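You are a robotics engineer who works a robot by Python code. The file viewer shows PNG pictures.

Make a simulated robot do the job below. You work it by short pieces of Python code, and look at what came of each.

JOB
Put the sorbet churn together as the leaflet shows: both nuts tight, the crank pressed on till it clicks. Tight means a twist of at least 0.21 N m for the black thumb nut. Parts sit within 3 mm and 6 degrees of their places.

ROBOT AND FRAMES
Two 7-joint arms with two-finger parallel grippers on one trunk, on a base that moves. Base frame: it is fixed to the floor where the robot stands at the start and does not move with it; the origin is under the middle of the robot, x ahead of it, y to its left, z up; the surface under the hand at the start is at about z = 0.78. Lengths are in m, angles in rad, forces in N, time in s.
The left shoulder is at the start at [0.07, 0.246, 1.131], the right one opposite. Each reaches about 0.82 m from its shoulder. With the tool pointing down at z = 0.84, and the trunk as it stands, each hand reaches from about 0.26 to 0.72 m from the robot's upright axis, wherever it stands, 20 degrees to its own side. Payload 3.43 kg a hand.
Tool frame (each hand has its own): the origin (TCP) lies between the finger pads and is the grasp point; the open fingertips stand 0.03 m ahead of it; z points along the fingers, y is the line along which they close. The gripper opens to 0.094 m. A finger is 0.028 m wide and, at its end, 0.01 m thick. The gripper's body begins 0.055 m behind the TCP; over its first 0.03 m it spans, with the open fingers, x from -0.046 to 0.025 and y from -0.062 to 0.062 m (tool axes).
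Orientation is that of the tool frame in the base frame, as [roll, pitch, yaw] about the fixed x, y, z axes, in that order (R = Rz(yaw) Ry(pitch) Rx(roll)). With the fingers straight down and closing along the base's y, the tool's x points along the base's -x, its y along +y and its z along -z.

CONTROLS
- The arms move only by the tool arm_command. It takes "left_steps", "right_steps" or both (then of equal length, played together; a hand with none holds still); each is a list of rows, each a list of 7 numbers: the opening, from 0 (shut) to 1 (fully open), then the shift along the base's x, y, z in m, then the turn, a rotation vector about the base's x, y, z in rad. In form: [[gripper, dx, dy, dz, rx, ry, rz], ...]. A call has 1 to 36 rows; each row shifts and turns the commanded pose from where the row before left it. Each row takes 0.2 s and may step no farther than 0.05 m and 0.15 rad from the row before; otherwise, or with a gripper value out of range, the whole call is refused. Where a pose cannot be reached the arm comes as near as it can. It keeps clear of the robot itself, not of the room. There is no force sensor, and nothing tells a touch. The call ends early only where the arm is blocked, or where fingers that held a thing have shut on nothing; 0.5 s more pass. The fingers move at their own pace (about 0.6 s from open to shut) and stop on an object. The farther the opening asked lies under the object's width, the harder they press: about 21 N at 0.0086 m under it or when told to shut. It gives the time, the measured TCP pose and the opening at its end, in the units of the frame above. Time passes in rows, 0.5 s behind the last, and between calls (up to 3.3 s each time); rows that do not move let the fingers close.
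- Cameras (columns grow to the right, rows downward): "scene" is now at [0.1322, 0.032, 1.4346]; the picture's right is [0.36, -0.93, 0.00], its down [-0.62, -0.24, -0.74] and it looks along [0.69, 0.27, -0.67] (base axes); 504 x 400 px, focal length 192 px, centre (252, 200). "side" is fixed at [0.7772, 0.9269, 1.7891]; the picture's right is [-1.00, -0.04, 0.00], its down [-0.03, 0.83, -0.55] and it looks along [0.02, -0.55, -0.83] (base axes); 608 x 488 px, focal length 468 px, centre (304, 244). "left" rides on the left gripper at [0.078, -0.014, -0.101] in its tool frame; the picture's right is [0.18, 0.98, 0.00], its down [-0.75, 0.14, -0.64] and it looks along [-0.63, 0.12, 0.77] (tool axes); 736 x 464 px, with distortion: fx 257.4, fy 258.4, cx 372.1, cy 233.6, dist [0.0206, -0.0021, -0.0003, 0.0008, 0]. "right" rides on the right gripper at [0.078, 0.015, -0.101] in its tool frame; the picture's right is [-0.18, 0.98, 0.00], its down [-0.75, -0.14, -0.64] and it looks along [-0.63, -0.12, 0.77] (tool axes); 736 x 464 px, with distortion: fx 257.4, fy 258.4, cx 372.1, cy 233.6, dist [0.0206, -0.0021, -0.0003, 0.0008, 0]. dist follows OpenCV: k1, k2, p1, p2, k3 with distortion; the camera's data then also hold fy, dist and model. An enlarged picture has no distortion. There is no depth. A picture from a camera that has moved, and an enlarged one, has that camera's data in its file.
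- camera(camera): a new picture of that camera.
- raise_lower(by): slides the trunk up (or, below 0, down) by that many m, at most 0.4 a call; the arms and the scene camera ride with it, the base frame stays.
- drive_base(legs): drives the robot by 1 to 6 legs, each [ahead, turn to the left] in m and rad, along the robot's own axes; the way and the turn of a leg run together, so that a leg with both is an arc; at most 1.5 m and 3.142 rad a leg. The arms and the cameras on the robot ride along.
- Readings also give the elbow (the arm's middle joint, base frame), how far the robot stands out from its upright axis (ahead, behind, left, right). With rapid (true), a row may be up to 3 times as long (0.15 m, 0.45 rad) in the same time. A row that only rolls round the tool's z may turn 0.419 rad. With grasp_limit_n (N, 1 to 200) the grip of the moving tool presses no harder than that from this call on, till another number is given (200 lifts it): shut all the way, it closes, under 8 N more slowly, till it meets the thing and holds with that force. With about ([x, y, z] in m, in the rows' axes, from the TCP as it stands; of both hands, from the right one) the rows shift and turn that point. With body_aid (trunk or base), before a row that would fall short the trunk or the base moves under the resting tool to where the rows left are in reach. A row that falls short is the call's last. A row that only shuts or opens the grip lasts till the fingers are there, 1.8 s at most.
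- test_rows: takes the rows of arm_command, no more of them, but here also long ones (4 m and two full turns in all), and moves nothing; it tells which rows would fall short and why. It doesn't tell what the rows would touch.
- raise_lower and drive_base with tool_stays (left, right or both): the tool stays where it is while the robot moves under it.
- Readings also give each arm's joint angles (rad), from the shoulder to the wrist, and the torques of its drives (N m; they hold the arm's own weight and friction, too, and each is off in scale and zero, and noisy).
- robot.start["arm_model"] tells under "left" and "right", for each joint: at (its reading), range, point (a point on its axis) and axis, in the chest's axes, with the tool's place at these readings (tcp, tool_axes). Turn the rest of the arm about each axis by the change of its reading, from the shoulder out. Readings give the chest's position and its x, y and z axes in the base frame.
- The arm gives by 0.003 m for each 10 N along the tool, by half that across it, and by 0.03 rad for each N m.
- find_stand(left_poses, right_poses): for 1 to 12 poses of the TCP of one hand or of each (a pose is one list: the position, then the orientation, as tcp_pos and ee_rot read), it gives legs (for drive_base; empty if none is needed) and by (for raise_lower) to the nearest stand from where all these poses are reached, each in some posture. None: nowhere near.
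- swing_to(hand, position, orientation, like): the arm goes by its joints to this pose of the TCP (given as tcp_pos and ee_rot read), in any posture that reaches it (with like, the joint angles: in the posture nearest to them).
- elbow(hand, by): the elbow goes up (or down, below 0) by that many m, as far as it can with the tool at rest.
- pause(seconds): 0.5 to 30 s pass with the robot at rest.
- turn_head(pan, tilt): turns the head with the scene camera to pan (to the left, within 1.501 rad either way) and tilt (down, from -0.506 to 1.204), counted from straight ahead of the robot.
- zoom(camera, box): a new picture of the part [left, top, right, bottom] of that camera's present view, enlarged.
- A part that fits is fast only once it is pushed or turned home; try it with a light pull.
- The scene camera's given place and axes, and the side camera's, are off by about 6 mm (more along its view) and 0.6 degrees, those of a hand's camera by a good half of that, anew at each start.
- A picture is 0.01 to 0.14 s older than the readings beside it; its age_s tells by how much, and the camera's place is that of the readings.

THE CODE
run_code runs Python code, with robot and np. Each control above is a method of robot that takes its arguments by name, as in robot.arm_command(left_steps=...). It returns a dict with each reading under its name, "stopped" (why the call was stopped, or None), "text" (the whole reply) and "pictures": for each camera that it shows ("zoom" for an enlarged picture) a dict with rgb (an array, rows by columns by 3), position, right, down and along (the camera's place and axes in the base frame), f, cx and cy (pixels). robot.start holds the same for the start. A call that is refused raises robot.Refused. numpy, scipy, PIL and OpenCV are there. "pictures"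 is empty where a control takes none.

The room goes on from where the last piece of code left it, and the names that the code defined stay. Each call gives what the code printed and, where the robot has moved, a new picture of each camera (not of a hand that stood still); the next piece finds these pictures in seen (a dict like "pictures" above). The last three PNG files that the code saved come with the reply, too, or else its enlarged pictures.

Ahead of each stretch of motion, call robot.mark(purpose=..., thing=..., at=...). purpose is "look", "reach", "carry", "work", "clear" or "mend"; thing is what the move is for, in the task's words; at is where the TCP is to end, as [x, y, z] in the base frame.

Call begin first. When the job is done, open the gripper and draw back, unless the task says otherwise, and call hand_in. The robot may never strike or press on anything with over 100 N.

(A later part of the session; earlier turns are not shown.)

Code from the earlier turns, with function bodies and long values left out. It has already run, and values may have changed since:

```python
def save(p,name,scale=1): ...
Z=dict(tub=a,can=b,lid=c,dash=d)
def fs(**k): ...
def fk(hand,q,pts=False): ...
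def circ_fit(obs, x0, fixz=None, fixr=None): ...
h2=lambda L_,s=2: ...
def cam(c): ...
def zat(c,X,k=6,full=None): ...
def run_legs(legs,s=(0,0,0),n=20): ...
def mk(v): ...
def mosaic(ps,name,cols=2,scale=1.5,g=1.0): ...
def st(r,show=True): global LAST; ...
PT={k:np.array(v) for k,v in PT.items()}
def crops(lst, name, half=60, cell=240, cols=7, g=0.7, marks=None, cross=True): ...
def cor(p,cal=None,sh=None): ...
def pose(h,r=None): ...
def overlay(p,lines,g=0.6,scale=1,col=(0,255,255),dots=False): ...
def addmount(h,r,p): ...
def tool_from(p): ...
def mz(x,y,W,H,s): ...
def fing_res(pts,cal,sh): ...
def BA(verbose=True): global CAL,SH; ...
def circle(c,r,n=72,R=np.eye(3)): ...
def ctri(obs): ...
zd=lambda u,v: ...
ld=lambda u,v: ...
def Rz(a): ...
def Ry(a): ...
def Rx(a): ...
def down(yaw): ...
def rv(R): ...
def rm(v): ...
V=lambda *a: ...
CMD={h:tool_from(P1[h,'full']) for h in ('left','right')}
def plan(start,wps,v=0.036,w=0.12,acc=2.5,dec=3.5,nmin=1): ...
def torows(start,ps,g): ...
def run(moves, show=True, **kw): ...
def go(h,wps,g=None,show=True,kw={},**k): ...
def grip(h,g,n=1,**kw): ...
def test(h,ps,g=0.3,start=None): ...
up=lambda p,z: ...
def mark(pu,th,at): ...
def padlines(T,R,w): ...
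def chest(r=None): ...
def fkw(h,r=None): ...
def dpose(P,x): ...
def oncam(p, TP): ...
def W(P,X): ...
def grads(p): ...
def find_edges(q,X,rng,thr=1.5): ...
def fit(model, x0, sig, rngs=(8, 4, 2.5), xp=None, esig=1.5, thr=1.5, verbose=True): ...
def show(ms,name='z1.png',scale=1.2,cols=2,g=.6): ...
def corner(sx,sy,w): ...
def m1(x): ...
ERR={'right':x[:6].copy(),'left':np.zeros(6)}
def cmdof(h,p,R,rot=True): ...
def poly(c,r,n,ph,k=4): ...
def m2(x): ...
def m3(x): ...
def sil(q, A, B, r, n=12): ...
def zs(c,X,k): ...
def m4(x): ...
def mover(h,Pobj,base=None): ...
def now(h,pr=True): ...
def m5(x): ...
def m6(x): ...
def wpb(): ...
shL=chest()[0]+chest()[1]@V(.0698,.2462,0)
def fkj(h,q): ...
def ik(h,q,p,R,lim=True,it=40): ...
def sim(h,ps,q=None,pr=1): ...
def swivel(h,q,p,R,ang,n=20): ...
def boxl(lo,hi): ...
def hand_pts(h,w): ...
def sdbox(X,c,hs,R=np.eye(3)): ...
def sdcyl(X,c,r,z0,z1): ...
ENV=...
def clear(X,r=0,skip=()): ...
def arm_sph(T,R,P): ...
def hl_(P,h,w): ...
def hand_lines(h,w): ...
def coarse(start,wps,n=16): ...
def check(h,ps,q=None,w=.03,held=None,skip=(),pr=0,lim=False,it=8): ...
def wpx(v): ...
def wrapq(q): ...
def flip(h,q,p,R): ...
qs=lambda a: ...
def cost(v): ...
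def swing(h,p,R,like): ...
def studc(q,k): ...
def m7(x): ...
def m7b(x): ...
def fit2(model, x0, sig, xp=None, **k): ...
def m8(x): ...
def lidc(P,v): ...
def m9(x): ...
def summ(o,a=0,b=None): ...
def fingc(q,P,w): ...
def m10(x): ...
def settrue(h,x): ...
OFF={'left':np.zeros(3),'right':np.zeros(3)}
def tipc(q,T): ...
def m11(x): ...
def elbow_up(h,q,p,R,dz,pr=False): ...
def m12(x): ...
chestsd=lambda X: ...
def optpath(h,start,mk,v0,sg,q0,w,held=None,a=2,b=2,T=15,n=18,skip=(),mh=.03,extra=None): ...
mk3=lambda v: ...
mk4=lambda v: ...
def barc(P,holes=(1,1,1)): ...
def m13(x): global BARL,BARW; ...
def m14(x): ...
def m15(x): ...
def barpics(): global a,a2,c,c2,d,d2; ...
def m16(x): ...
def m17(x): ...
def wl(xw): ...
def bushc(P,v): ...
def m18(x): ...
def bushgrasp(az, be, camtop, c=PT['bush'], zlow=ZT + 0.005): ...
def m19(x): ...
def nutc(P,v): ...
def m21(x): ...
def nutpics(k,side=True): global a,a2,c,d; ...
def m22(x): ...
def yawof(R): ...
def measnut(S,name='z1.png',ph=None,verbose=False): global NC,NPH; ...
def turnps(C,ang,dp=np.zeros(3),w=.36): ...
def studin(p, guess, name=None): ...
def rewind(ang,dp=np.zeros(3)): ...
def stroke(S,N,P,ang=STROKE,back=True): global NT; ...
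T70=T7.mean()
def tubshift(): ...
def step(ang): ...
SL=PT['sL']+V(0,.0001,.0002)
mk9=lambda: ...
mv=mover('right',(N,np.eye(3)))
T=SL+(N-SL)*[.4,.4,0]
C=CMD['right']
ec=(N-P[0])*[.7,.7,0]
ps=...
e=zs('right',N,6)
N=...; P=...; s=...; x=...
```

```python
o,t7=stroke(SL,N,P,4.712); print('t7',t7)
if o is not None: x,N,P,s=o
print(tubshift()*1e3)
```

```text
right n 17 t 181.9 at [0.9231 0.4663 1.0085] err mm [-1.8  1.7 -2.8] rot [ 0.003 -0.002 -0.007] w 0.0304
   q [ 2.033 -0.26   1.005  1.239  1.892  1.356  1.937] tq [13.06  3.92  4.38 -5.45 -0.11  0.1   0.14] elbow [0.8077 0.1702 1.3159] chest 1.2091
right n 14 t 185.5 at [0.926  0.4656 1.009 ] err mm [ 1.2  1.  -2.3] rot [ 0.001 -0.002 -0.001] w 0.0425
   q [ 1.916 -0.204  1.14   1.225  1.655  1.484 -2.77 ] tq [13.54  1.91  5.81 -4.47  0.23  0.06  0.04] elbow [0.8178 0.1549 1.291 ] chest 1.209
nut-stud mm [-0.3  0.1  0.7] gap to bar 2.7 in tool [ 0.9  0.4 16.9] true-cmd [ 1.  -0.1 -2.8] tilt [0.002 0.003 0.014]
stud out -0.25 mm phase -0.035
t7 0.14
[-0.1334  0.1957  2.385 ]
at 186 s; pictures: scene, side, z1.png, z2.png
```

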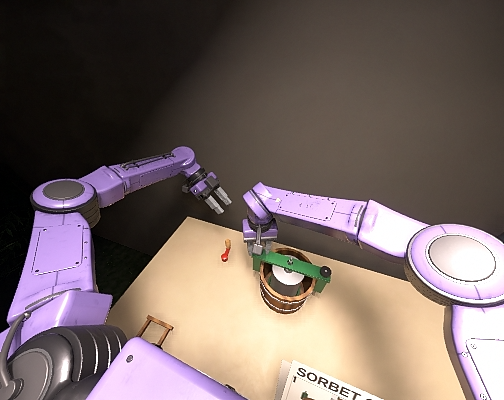

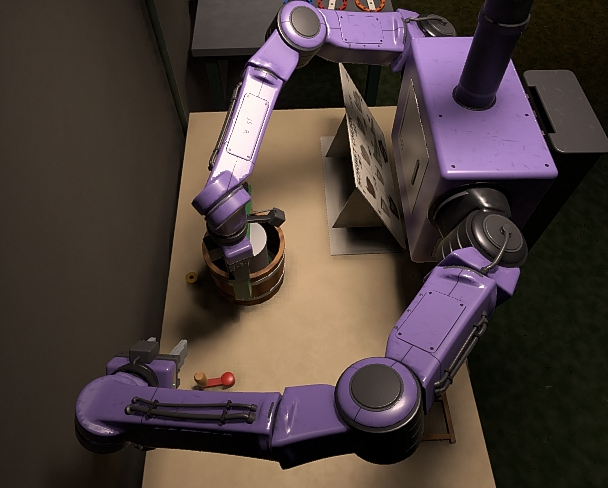

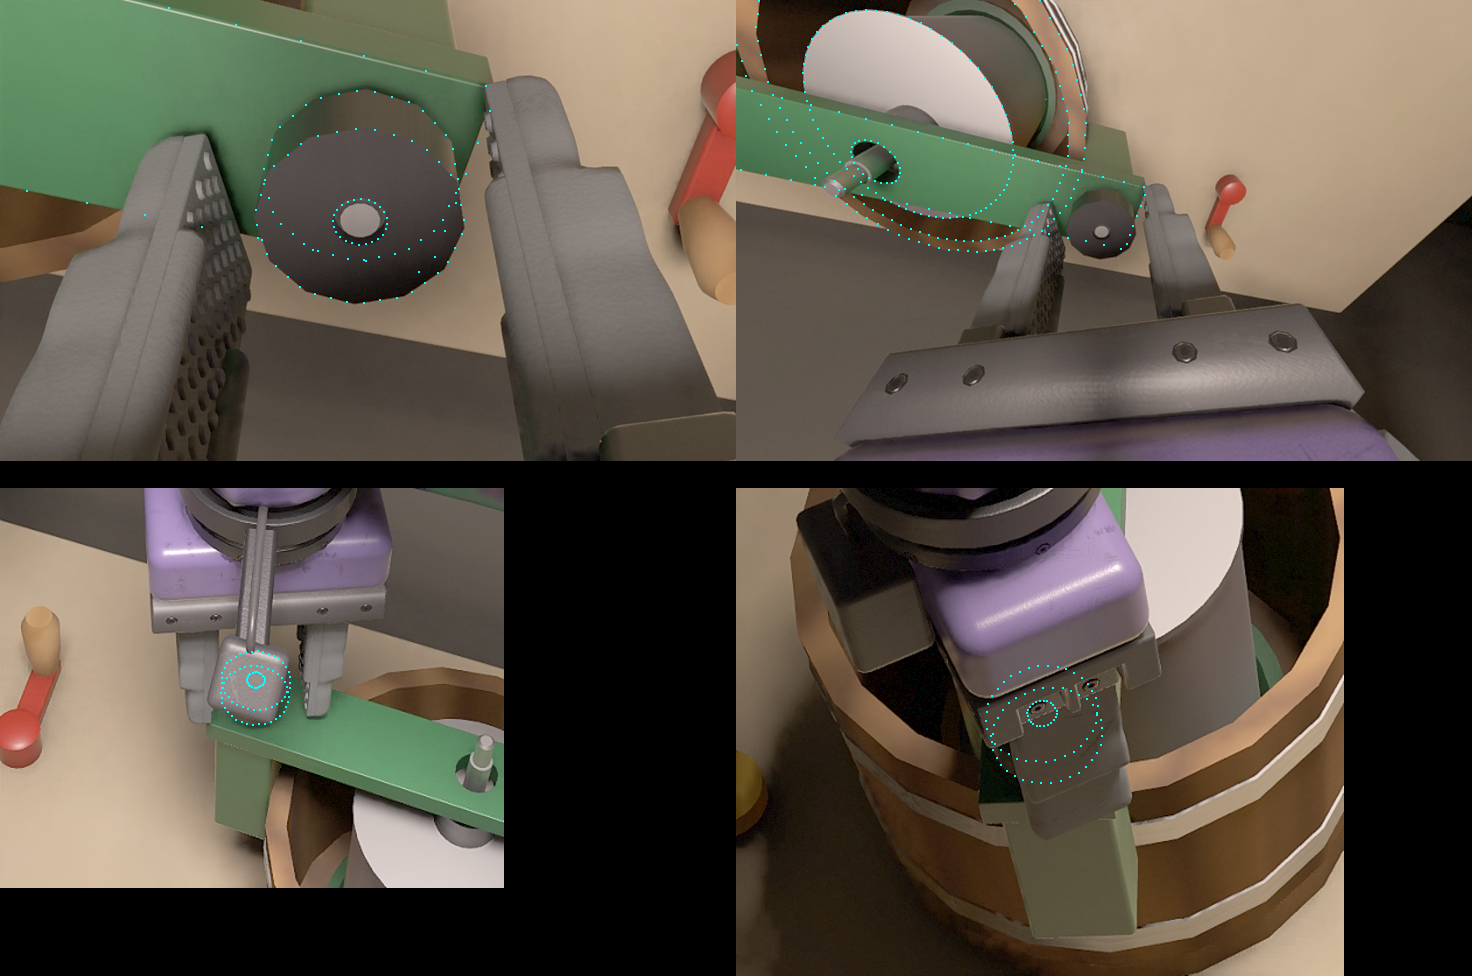

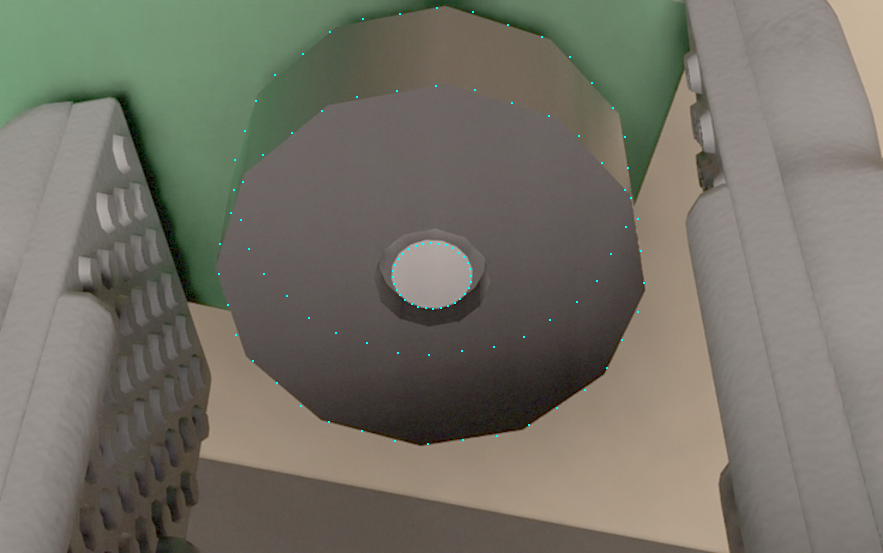

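```python
o,t7=stroke(SL,N,P,2.6,back=False); t7-=T70; print('t7',t7); tot=2.6
while t7<.34 and tot<4.2:
    ang=.3 if t7<.17 else max(.1,.42-t7)
    t7,ts,s,r=step(ang); tot+=ang
    if np.linalg.norm(ts[:2])>.0015 or abs(ts[2])>.02 or abs(s[3])>.12: break
print('total',tot,t7)
```

```text
right n 11 t 189.0 at [0.9225 0.4629 1.0083] err mm [-1.7 -1.7 -2.4] rot [ 0.002 -0.002 -0.003] w 0.0302
   q [ 1.957 -0.22   1.087  1.236  1.744  1.428 -0.166] tq [14.36  3.55  5.96 -5.99 -0.14 -0.4  -0.04] elbow [0.8176 0.1625 1.3007] chest 1.2104
t7 -0.0696969696969697
q7 0.14 t7 0.09 yawerr -0.006 w 0.0302 phase -0.002 out 0.32 tub [-0.1  0.2  2.1]
q7 0.43 t7 0.21 yawerr -0.001 w 0.0302 phase -0.014 out 0.23 tub [-0.1  0.2  2. ]
q7 0.63 t7 0.35 yawerr 0.009 w 0.0302 phase 0.005 out 0.27 tub [-0.1  0.2  2.1]
total 3.4096969696969692 0.3503030303030303
at 192 s; pictures: scene, right, side, z2.png
```

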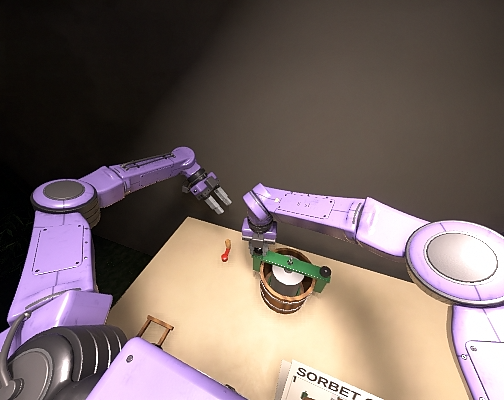

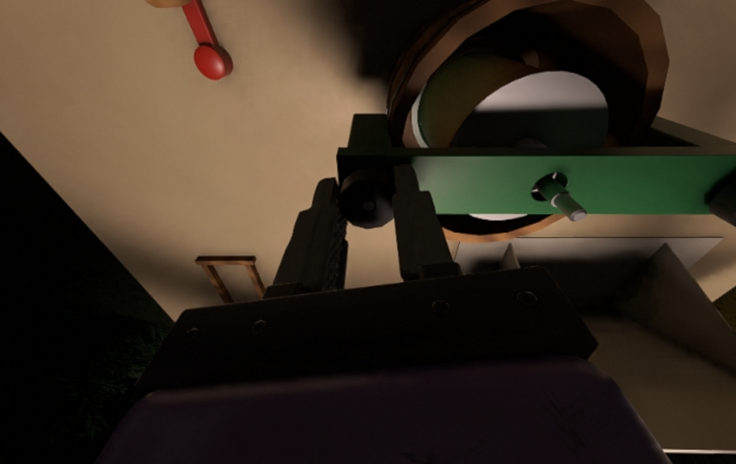

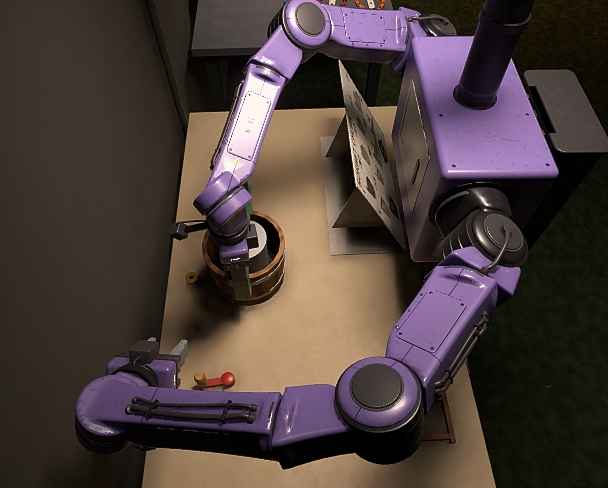

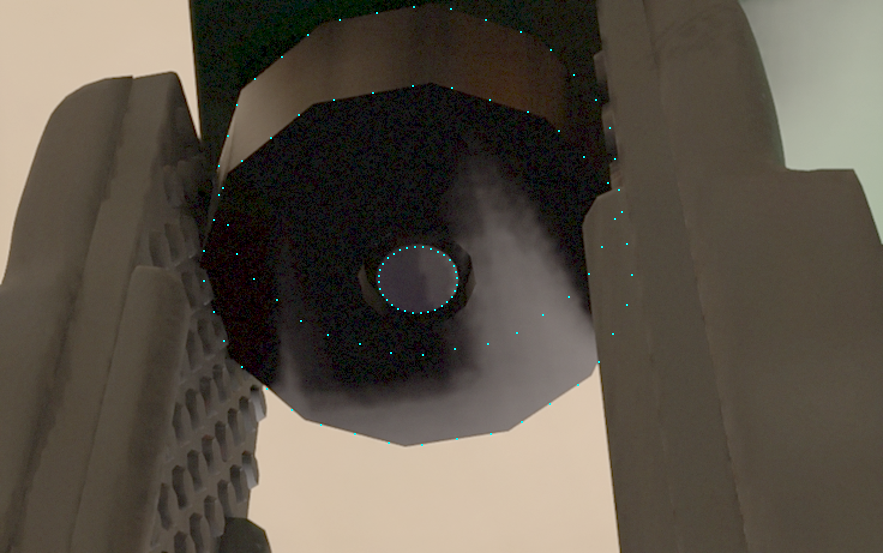

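```python
t7,ts,s,r=step(.12)
print(r['right_joint torques'])
c_=robot.camera(camera='right'); print({k:v for k,v in c_.items() if k not in('pictures','text')})
print(ENV)
```

```text
q7 0.74 t7 0.46 yawerr 0.012 w 0.0302 phase 0.009 out 0.47 tub [-0.1  0.2  1.3]
[15.69, 4.56, 5.56, -6.38, -0.13, -0.08, 0.49]
{'stopped': None, 'taken': ''}
{'table': <function <lambda> at 0x7f710ef058a0>, 'tub': <function <lambda> at 0x7f710ef95b20>, 'can': <function <lambda> at 0x7f710ef3f060>, 'postL': <function <lambda> at 0x7f710ef05940>, 'postR': <function <lambda> at 0x7f710ef05bc0>, 'leaf': <function <lambda> at 0x7f710ef05b20>, 'prop': <function <lambda> at 0x7f710ef05120>, 'wall': <function <lambda> at 0x7f710ef95260>, 'crank': <function <lambda> at 0x7f710ef05580>, 'shaft': <function <lambda> at 0x7f710ef63d80>, 'bar': <function <lambda> at 0x7f710ef95800>, 'nutR': <function <lambda> at 0x7f710f51fb00>}
at 193 s; pictures: scene, right, side, z2.png
```

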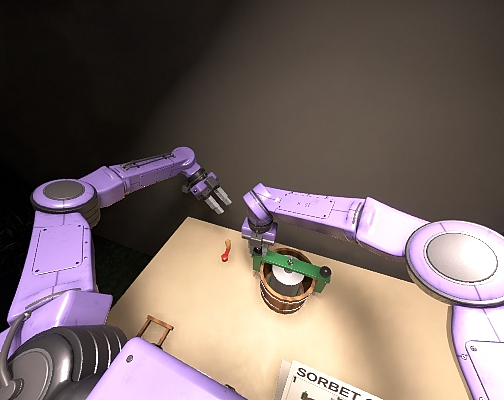

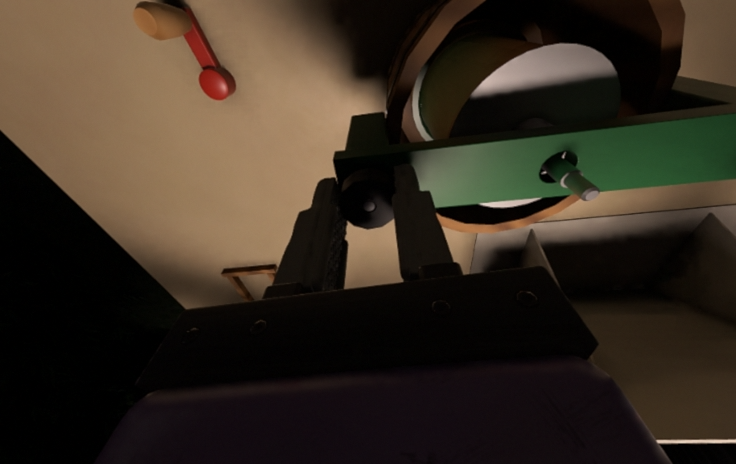

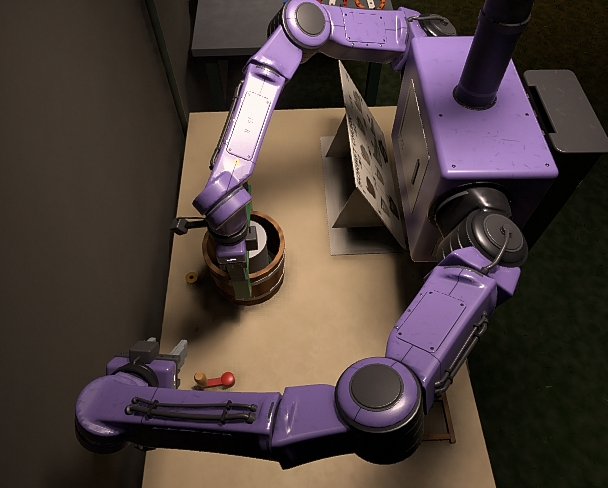

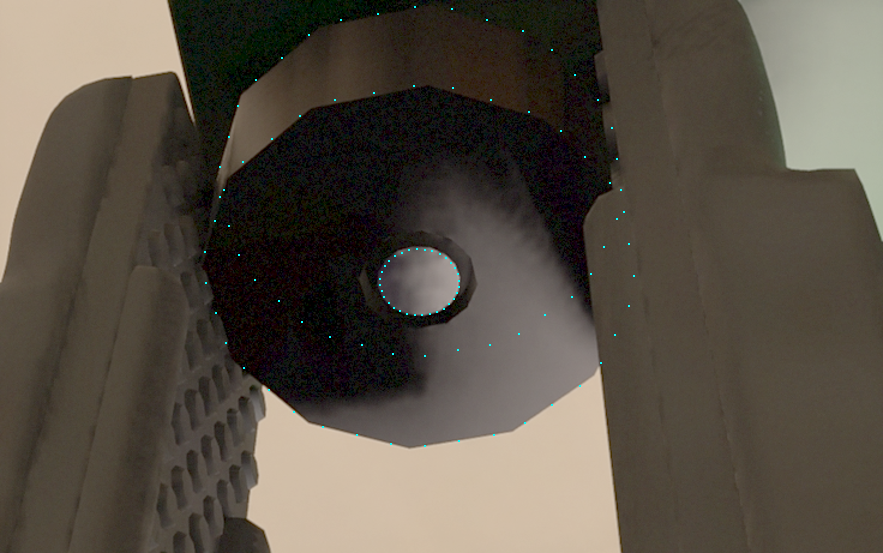

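```python
HUB=V(.9504,.6266,.800); XK=(HUB+PT['knob'])/2
x,N,P=measnut(SL,name=None); PR_=P; ERR['right']=x[:6].copy()
CK={c_:zs(c_,XK,k) for c_,k in (('right',4),('side',8),('scene',8),('left',3))}
from PIL import Image
ims=[Image.fromarray(CK[k]['rgb']) for k in CK]
M=Image.new('RGB',(1480,980))
for i,im in enumerate(ims): M.paste(im,((i%2)*740,(i//2)*490))
M.save('z1.png')
```

```text
nut-stud mm [-0.2  0.2  0.3] gap to bar 2.3 in tool [-0.   0.1 16.7] true-cmd [ 0.7  0.1 -2.6] tilt [ 0.002 -0.003  0.03 ]
at 193 s; pictures: z1.png
```

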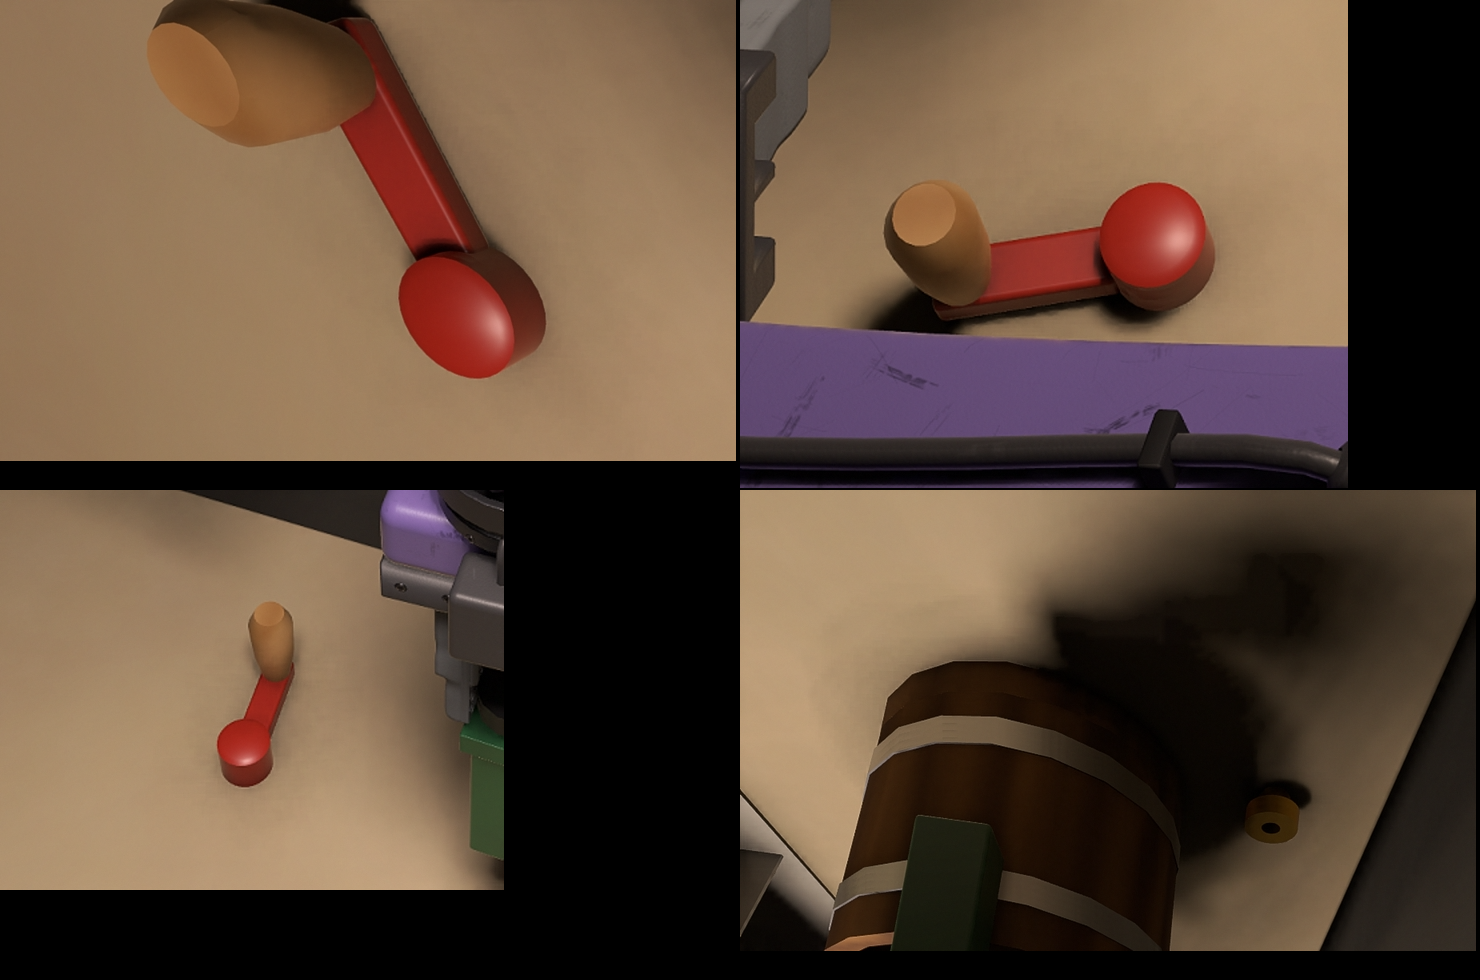

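```python
def arc(q,P,c,r,n=16,half=1.35,far=False):
    v=(q['position']-P[0])@P[1]-np.array(c); a0=np.arctan2(v[1],v[0])+(np.pi if far else 0); a_=a0+np.linspace(-half,half,n)
    return W(P,np.c_[c[0]+r*np.cos(a_),c[1]+r*np.sin(a_),np.full(n,c[2])])
def crankc(q,P,v,arm=True):
    # P: hub top centre, x along the arm; v: hub r, hub h, knob dist, knob top z, knob top r, arm half width
    o=[(q,W(P,circle([0,0,0],v[0],40))),(q,arc(q,P,[0,0,-v[1]],v[0])),(q,W(P,circle([v[2],0,v[3]],v[4],24)))]+sil(q,W(P,[0,0,-.002])[0],W(P,[0,0,-v[1]*.5])[0],v[0],5)
    if arm:
        sg=np.sign(((q['position']-P[0])@P[1])[1]); o+=[(q,W(P,np.linspace([.016,sg*v[5],-v[1]],[.05,sg*v[5],-v[1]],10))),(q,W(P,np.linspace([.02,-sg*v[5],-v[1]+v[6]],[.04,-sg*v[5],-v[1]+v[6]],8)))]
    return o
TPr={'right':PR_}
qs=[oncam(CK['right'],TPr),cor(CK['side']),cor(CK['scene'])]
def m30(x):
    Pk=(HUB+x[:3],Rz(.19+x[3])); v=np.array([.014,.02,.052,.043,.008,.009,.008])+x[4:]
    return sum([crankc(q,Pk,v) for q in qs],[])
xk=fit(m30,np.zeros(11),[.005]*3+[.05]+[.003]*7,rngs=(16,10,6,3,2))
KP=(HUB+xk[:3],Rz(.19+xk[3])); KV=np.array([.014,.02,.052,.043,.008,.009,.008])+xk[4:]; print(KP[0],.19+xk[3],KV)
show(m30(xk),'z1.png',scale=1.2)
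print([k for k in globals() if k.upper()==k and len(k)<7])
```

```text
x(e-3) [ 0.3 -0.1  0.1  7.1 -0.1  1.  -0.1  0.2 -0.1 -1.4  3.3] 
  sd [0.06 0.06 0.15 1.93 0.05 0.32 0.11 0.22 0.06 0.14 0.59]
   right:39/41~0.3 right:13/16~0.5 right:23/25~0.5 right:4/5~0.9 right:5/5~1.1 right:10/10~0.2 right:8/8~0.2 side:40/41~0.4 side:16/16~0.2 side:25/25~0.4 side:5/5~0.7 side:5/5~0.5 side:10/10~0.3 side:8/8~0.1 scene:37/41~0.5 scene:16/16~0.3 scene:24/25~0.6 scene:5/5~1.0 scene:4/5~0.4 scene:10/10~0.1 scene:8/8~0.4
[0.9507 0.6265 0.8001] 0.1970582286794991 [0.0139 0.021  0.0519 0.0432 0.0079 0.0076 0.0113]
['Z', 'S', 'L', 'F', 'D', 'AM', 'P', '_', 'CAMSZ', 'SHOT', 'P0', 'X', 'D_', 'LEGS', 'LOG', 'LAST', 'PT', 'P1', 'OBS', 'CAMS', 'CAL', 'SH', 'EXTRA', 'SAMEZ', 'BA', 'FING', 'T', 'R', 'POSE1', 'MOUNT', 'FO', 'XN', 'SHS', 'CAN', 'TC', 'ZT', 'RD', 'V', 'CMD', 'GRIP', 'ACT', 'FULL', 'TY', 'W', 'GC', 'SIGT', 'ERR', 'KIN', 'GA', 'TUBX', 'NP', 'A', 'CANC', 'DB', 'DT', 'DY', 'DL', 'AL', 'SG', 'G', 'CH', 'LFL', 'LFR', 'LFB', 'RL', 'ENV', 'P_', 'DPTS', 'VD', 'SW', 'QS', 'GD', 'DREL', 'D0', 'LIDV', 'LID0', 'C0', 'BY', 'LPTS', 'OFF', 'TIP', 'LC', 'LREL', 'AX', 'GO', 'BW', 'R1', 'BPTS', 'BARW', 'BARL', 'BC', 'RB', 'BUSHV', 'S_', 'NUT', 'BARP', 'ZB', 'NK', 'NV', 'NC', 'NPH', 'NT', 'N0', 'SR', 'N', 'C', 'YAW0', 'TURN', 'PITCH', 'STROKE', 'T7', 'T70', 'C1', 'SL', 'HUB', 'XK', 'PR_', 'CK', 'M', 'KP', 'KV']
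at 193 s; pictures: z1.png
```

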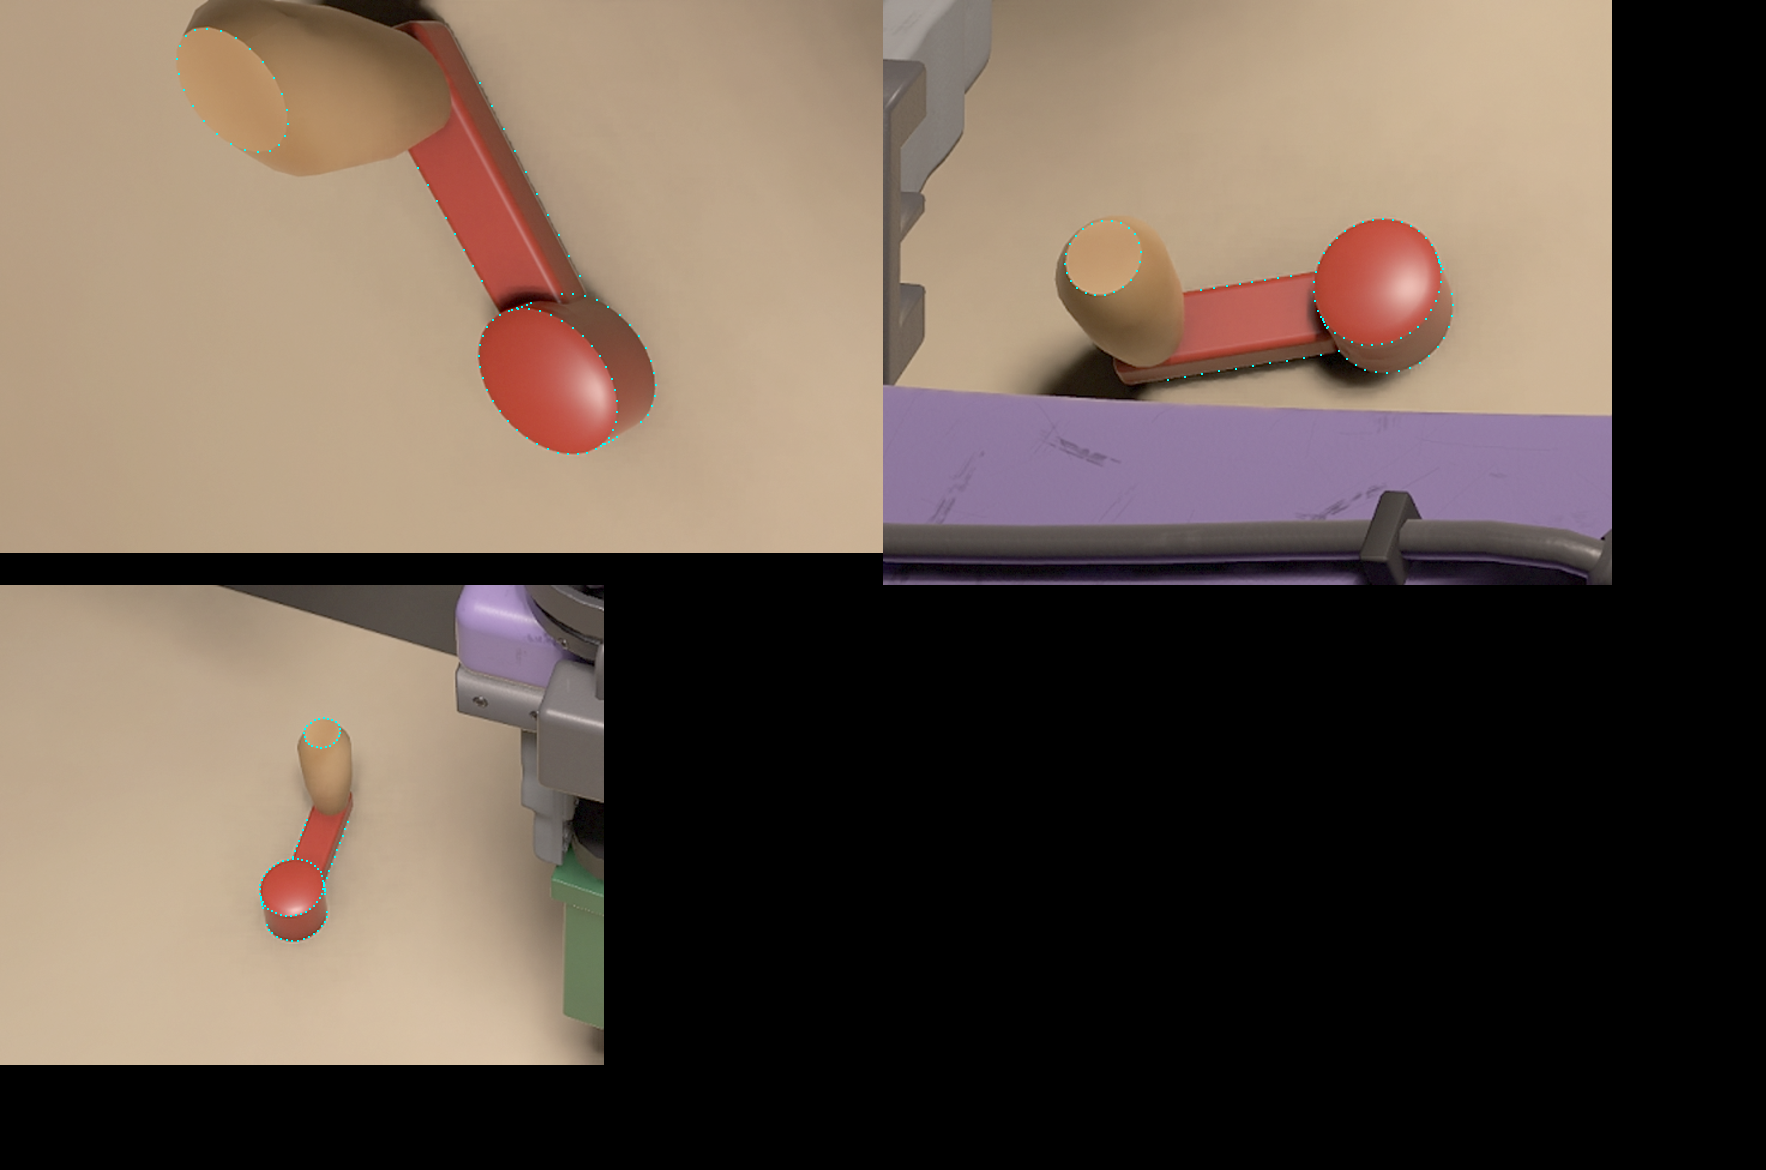

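```python
import os
print(os.getcwd(), sorted(os.listdir('.')))
for n_ in ('Z','S','P0','P1'):
    o=globals()[n_]; print(n_, list(o.keys()) if isinstance(o,dict) else type(o))
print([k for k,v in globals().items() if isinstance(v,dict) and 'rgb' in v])
```

```text
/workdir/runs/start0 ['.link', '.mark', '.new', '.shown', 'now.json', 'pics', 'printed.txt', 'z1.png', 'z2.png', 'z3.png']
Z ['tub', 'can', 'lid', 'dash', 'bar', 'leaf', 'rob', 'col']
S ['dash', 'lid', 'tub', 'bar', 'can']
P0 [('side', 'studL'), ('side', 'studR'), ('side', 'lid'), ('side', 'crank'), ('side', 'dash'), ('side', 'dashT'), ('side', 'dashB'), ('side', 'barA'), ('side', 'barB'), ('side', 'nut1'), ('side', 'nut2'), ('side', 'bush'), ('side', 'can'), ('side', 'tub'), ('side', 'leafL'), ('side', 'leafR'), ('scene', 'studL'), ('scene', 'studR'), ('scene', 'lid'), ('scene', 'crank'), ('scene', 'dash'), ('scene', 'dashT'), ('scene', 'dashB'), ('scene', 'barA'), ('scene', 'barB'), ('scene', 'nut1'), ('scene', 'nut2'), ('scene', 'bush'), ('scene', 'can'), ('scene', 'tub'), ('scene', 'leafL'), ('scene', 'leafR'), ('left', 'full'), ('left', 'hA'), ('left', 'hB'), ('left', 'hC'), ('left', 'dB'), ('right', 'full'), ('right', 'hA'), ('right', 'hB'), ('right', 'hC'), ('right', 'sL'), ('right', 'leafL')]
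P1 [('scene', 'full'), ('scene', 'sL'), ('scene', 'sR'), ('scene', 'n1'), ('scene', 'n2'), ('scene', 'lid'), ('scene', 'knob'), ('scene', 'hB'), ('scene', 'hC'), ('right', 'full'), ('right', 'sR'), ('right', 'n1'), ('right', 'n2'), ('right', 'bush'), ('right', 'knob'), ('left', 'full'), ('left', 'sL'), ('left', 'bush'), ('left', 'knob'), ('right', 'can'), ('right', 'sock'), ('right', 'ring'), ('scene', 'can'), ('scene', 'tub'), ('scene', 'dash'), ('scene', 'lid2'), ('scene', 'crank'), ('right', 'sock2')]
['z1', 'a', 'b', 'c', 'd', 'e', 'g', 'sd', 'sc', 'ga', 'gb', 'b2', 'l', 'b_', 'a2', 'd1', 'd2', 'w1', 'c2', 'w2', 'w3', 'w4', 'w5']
at 193 s; pictures: none, as the robot has not moved
```

```python
save(Z['leaf']['rgb'],'z1.png',3)
fs=sorted(os.listdir('pics')); print(len(fs),fs[:60])
```

```text
1530 ['000_left.json', '000_left.png', '000_right.json', '000_right.png', '000_scene.json', '000_scene.png', '000_side.json', '000_side.png', '001_left.json', '001_left.png', '001_right.json', '001_right.png', '001_scene.json', '001_scene.png', '001_side.json', '001_side.png', '002_zoom.json', '002_zoom.png', '003_zoom.json', '003_zoom.png', '004_zoom.json', '004_zoom.png', '005_zoom.json', '005_zoom.png', '006_zoom.json', '006_zoom.png', '007_zoom.json', '007_zoom.png', '008_zoom.json', '008_zoom.png', '009_zoom.json', '009_zoom.png', '010_zoom.json', '010_zoom.png', '011_zoom.json', '011_zoom.png', '012_zoom.json', '012_zoom.png', '013_zoom.json', '013_zoom.png', '014_zoom.json', '014_zoom.png', '015_zoom.json', '015_zoom.png', '016_zoom.json', '016_zoom.png', '017_zoom.json', '017_zoom.png', '018_zoom.json', '018_zoom.png', '019_zoom.json', '019_zoom.png', '020_zoom.json', '020_zoom.png', '021_zoom.json', '021_zoom.png', '022_zoom.json', '022_zoom.png', '023_zoom.json', '023_zoom.png']
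at 193 s; pictures: z1.png
```

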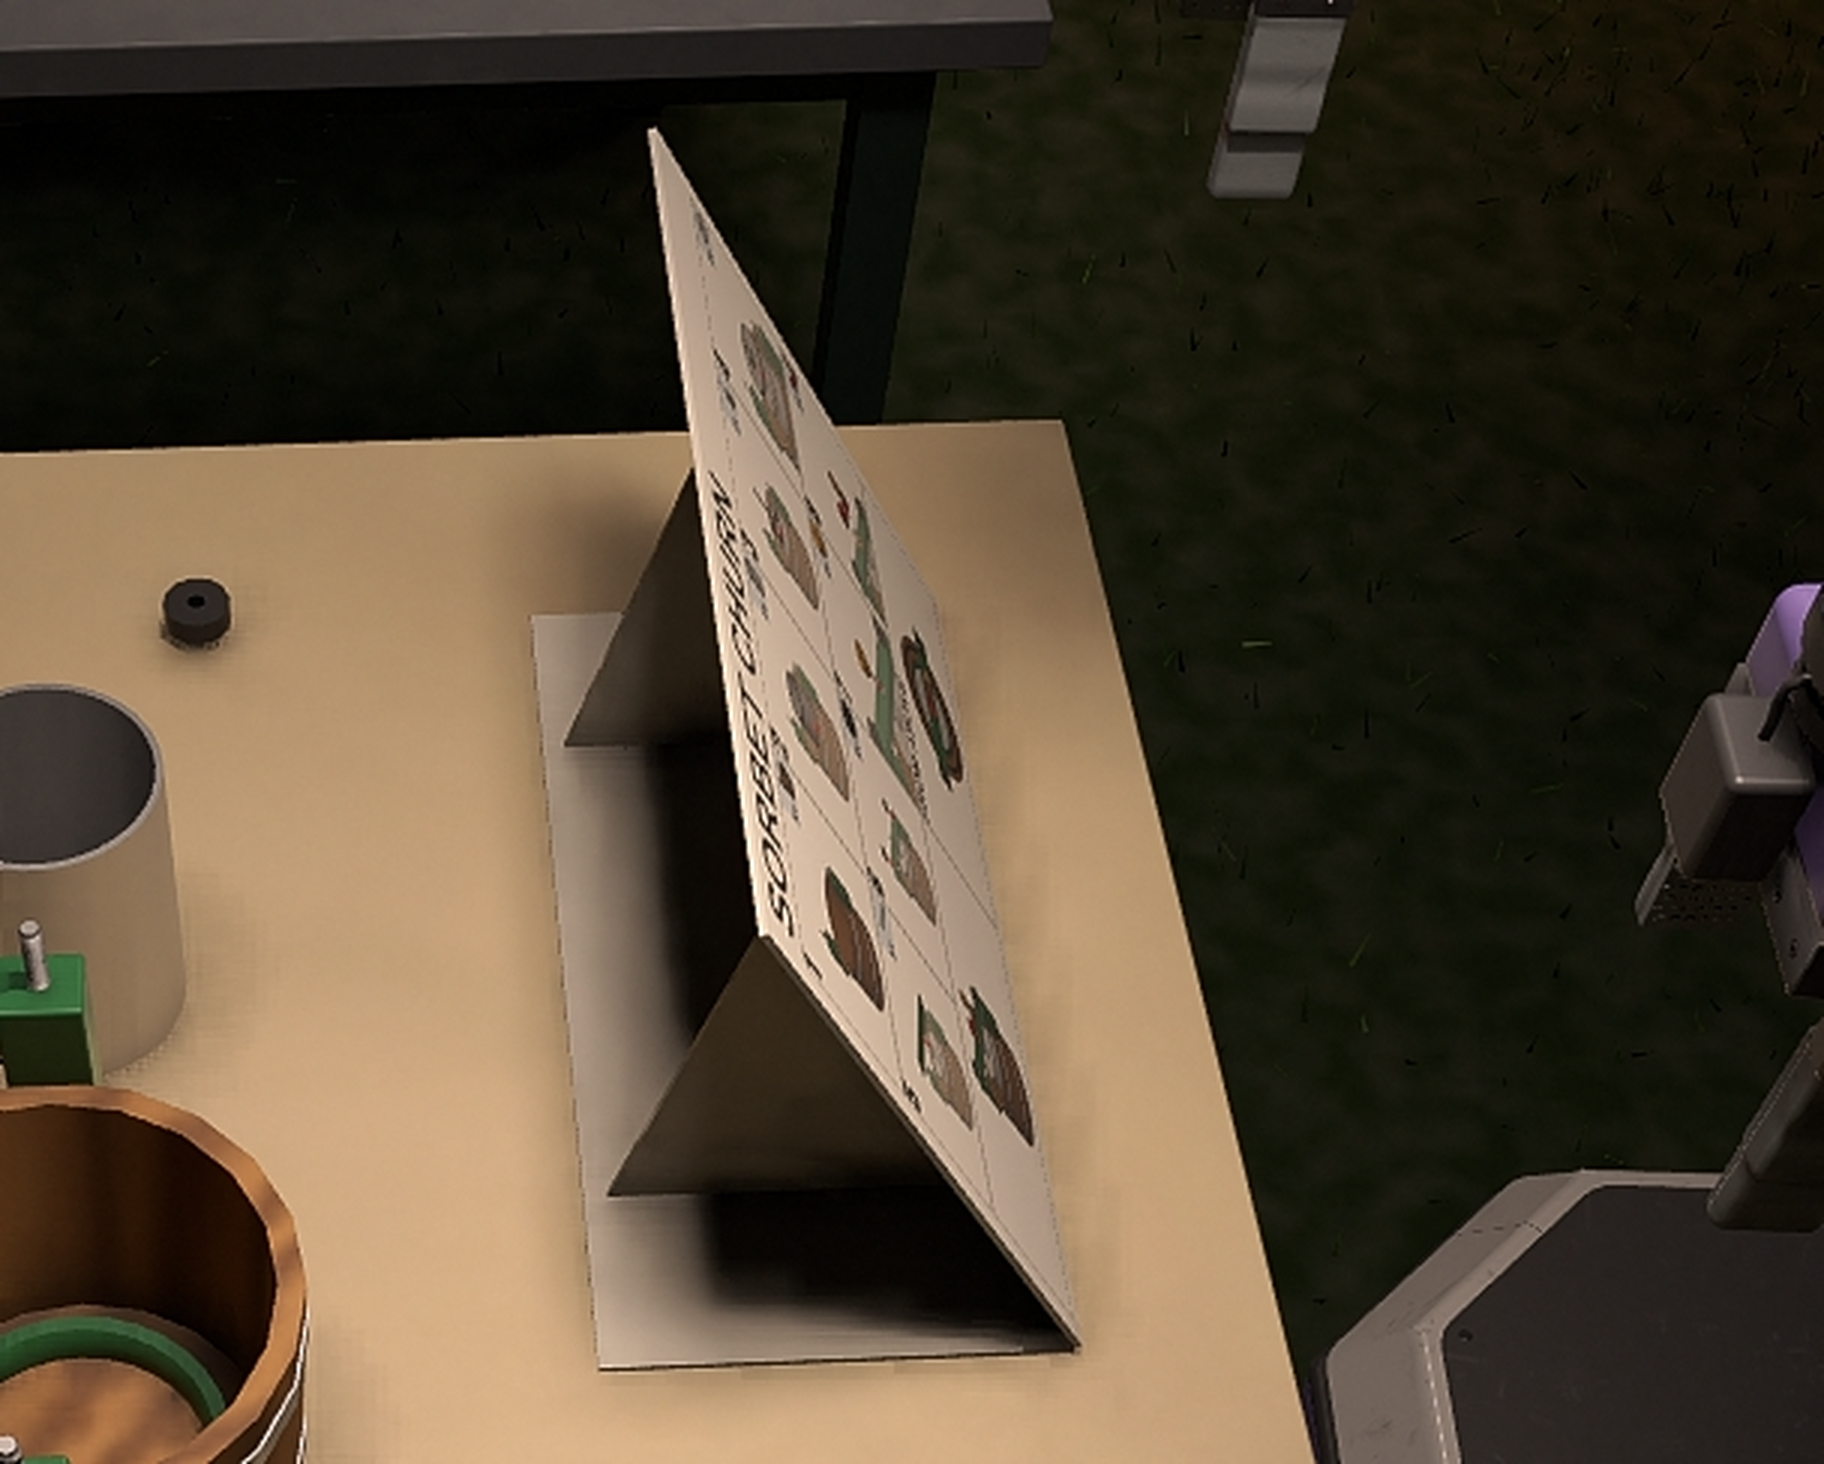

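```python
M=Image.new('RGB',(504*4-20,400*3))
for i in range(12):
    im=Image.open('pics/%03d_zoom.png'%(i+2)).convert('RGB'); im.thumbnail((498,400)); M.paste(im,((i%4)*499,(i//4)*400))
M.save('z1.png')
```

```text
at 193 s; pictures: z1.png
```

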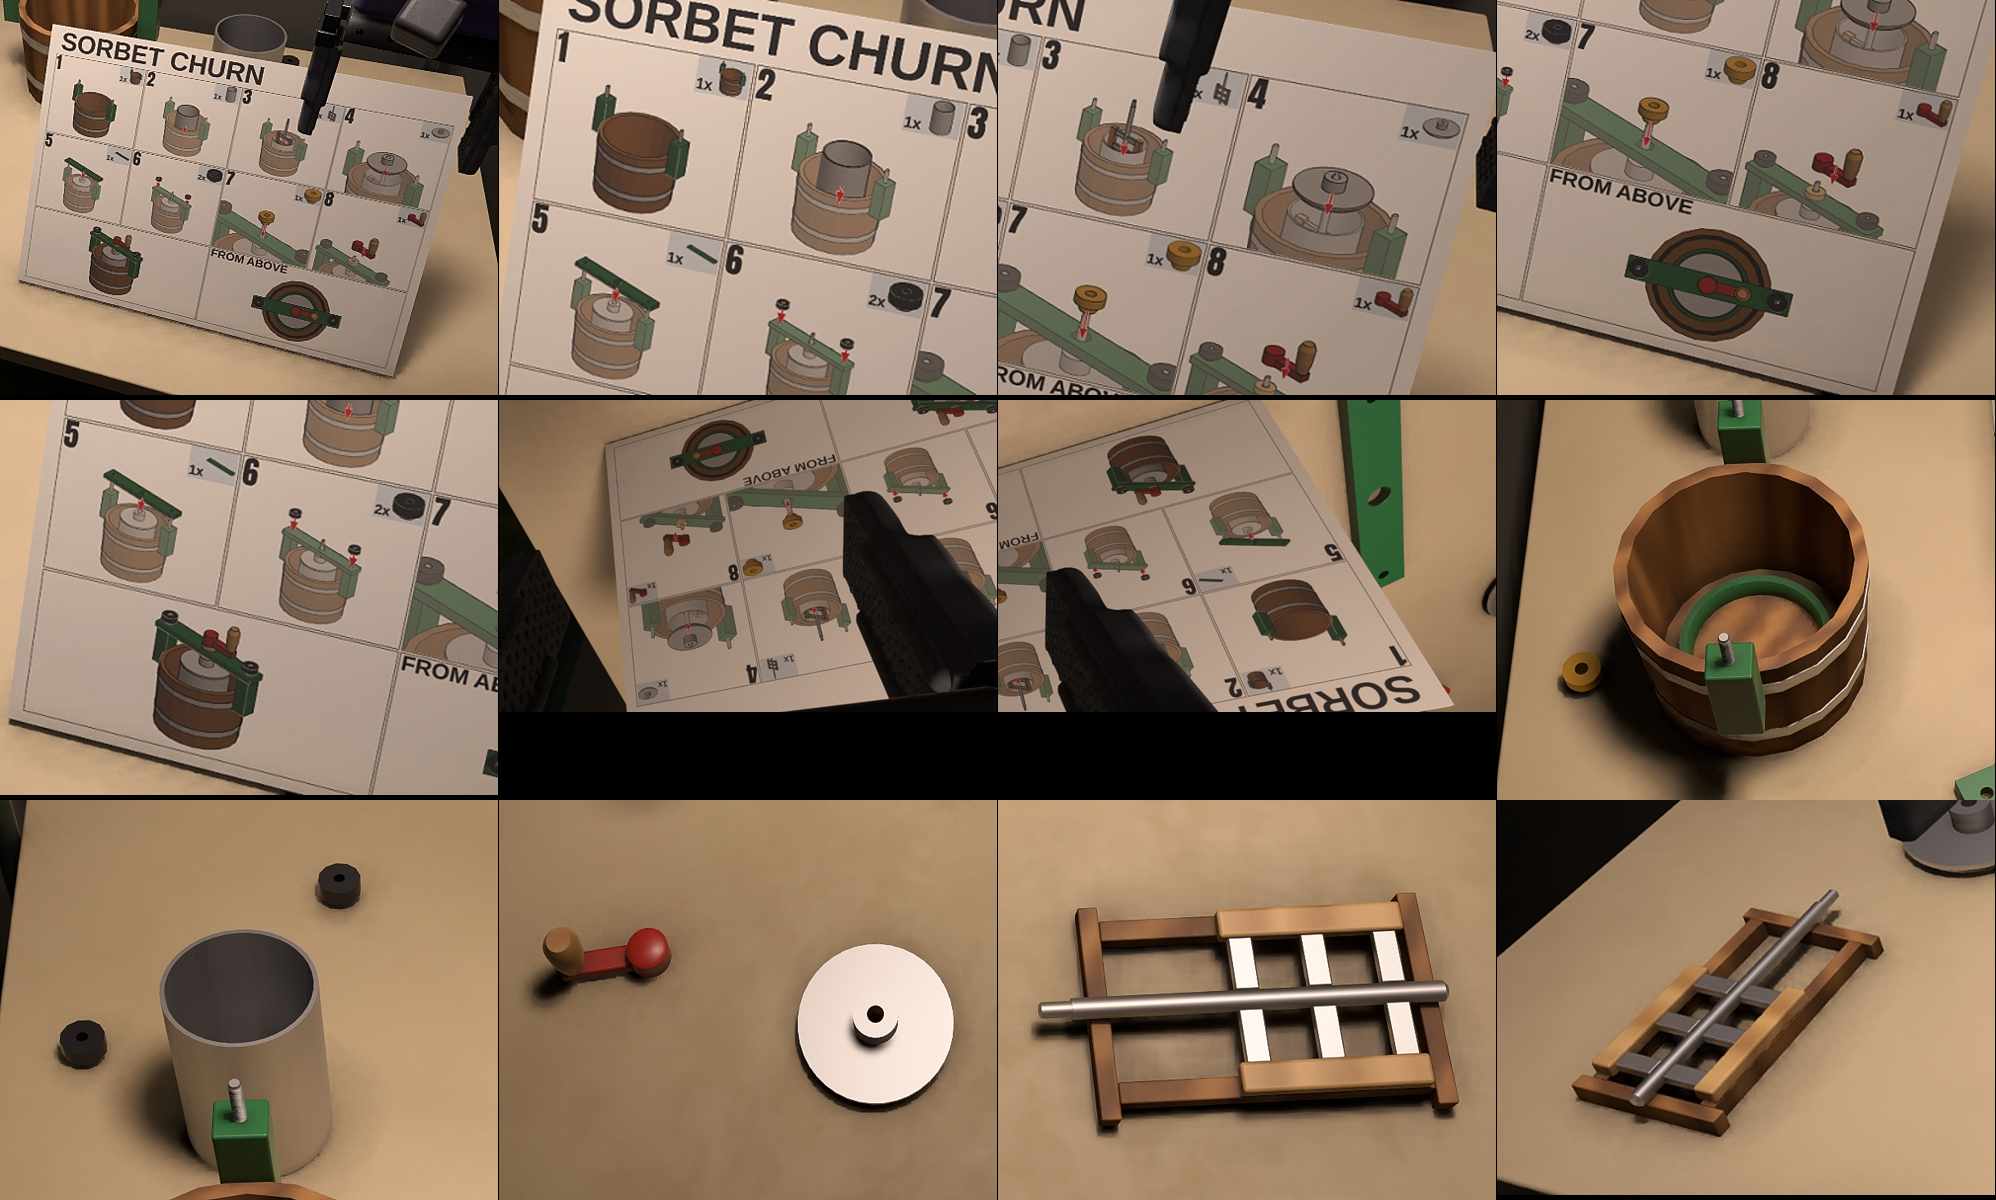

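```python
ENV['nutL']=lambda X:np.maximum(np.linalg.norm(X[:,:2]-SL[:2],axis=1)-.0165,np.abs(X[:,2]-.982)-.0095)
C=CMD['right']; Rp=Rz(-.45)@C[1]; pp=V(.92,.10,1.08)
psR=[C]+plan(C,[(C[0]+V(0,0,.06),C[1]),(C[0]+V(0,-.04,.085),C[1]),(pp,Rp)])
o=check('right',psR,w=.044,pr=2); summ(o); test('right',psR)
for az in (84,86,88):
  for be in (40,43,46):
    g_,R_=bushgrasp(np.radians(az),np.radians(be),0,zlow=.788)
    ps=plan(CMD['left'],[(g_+V(.008,.08,.10),R_),(g_+V(.003,.03,.03),R_),(g_,R_)])
    print(az,be,np.round(g_,4),'wrist',round(np.linalg.norm(g_-.19*R_[:,2]-shL),3),end=' '); summ(check('left',ps,w=.044,skip=('table',)))
print(ERR['left'],OFF['left'])
```

```text
0 [0.924 0.465 1.011] [ 1.97 -0.23  1.07  1.22  1.77  1.42  0.75] elb [0.81 0.17 1.31] 0.000 lim 0.17 (0.0055, 'nutL') (0.104, 'nutL') 
2 [0.924 0.462 1.046] [ 2.03 -0.21  1.1   1.23  1.79  1.49  0.72] elb [0.81 0.16 1.32] 0.000 lim 0.19 (0.0244, 'nutL') (0.1394, 'nutL') 
4 [0.924 0.419 1.087] [ 2.14 -0.05  1.13  1.4   1.8   1.52  0.72] elb [0.81 0.12 1.36] 0.000 lim 0.35 (0.0596, 'shaft') (0.1575, 'leaf') 
6 [0.923 0.351 1.089] [2.2  0.16 1.09 1.64 1.79 1.47 0.81] elb [0.8  0.05 1.37] 0.000 lim 0.56 (0.0571, 'shaft') (0.161, 'leaf') 
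8 [0.922 0.283 1.087] [2.27 0.36 1.02 1.82 1.76 1.44 0.87] elb [ 0.79 -0.01  1.38] 0.000 lim 0.69 (0.0662, 'nutR') (0.161, 'leaf') 
10 [0.921 0.215 1.085] [2.34 0.56 0.92 1.96 1.72 1.43 0.88] elb [ 0.76 -0.06  1.38] 0.000 lim 0.56 (0.064, 'nutR') (0.161, 'leaf') 
12 [0.921 0.147 1.082] [2.43 0.75 0.8  2.05 1.65 1.46 0.86] elb [ 0.73 -0.11  1.37] 0.000 lim 0.46 (0.089, 'nutR') (0.161, 'leaf') 
14 [0.92  0.106 1.08 ] [2.5  0.86 0.71 2.08 1.6  1.49 0.82] elb [ 0.71 -0.14  1.36] 0.000 lim 0.43 (0.1194, 'nutR') (0.161, 'leaf') 
15 [0.92 0.1  1.08] [2.51 0.88 0.69 2.09 1.59 1.5  0.82] elb [ 0.71 -0.14  1.36] 0.000 lim 0.43 (0.1242, 'nutR') (0.161, 'leaf') 
lim 0.17 hand (0.0055, 'nutL') arm (0.104, 'nutL') held (1, '') q6 1.42 e 0.0000 qend [2.51 0.88 0.69 2.09 1.59 1.5  0.82]
every row is in reach
84 40 [1.0693 0.396  0.8197] wrist 0.603 lim 0.65 hand (0.0111, 'tub') arm (0.0138, 'wall') held (1, '') q6 1.13 e 0.0000 qend [ 1.34  0.25  1.05  0.75 -0.14 -1.13 -1.42]
84 43 [1.0694 0.397  0.8192] wrist 0.606 lim 0.65 hand (0.0114, 'tub') arm (0.0122, 'wall') held (1, '') q6 1.16 e 0.0000 qend [ 1.32  0.25  1.07  0.71 -0.08 -1.16 -1.47]
84 46 [1.0695 0.398  0.8186] wrist 0.61 lim 0.62 hand (0.0117, 'tub') arm (0.0108, 'wall') held (1, '') q6 1.21 e 0.0000 qend [ 1.29  0.24  1.1   0.66 -0.02 -1.21 -1.5 ]
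86 40 [1.069  0.3961 0.8197] wrist 0.599 lim 0.67 hand (0.011, 'tub') arm (0.0183, 'wall') held (1, '') q6 1.07 e 0.0000 qend [ 1.35  0.27  1.05  0.79 -0.16 -1.07 -1.41]
86 43 [1.0691 0.3971 0.8192] wrist 0.602 lim 0.67 hand (0.0112, 'tub') arm (0.0171, 'wall') held (1, '') q6 1.10 e 0.0000 qend [ 1.33  0.27  1.07  0.76 -0.1  -1.1  -1.45]
86 46 [1.0691 0.3981 0.8186] wrist 0.605 lim 0.67 hand (0.0115, 'tub') arm (0.0159, 'wall') held (1, '') q6 1.14 e 0.0000 qend [ 1.3   0.27  1.09  0.72 -0.04 -1.14 -1.5 ]
88 40 [1.0687 0.3961 0.8197] wrist 0.595 lim 0.69 hand (0.011, 'tub') arm (0.0227, 'wall') held (1, '') q6 1.02 e 0.0000 qend [ 1.36  0.29  1.04  0.84 -0.17 -1.02 -1.39]
88 43 [1.0687 0.3971 0.8192] wrist 0.597 lim 0.69 hand (0.0112, 'tub') arm (0.0218, 'wall') held (1, '') q6 1.05 e 0.0000 qend [ 1.34  0.29  1.07  0.81 -0.12 -1.05 -1.44]
88 46 [1.0687 0.3981 0.8186] wrist 0.601 lim 0.70 hand (0.0114, 'tub') arm (0.0209, 'wall') held (1, '') q6 1.08 e 0.0000 qend [ 1.31  0.3   1.09  0.77 -0.06 -1.08 -1.49]
[ 0.0008  0.0008 -0.0021 -0.      0.0044 -0.0007] [0.0017 0.0008 0.0014]
at 193 s; pictures: scene, side
```

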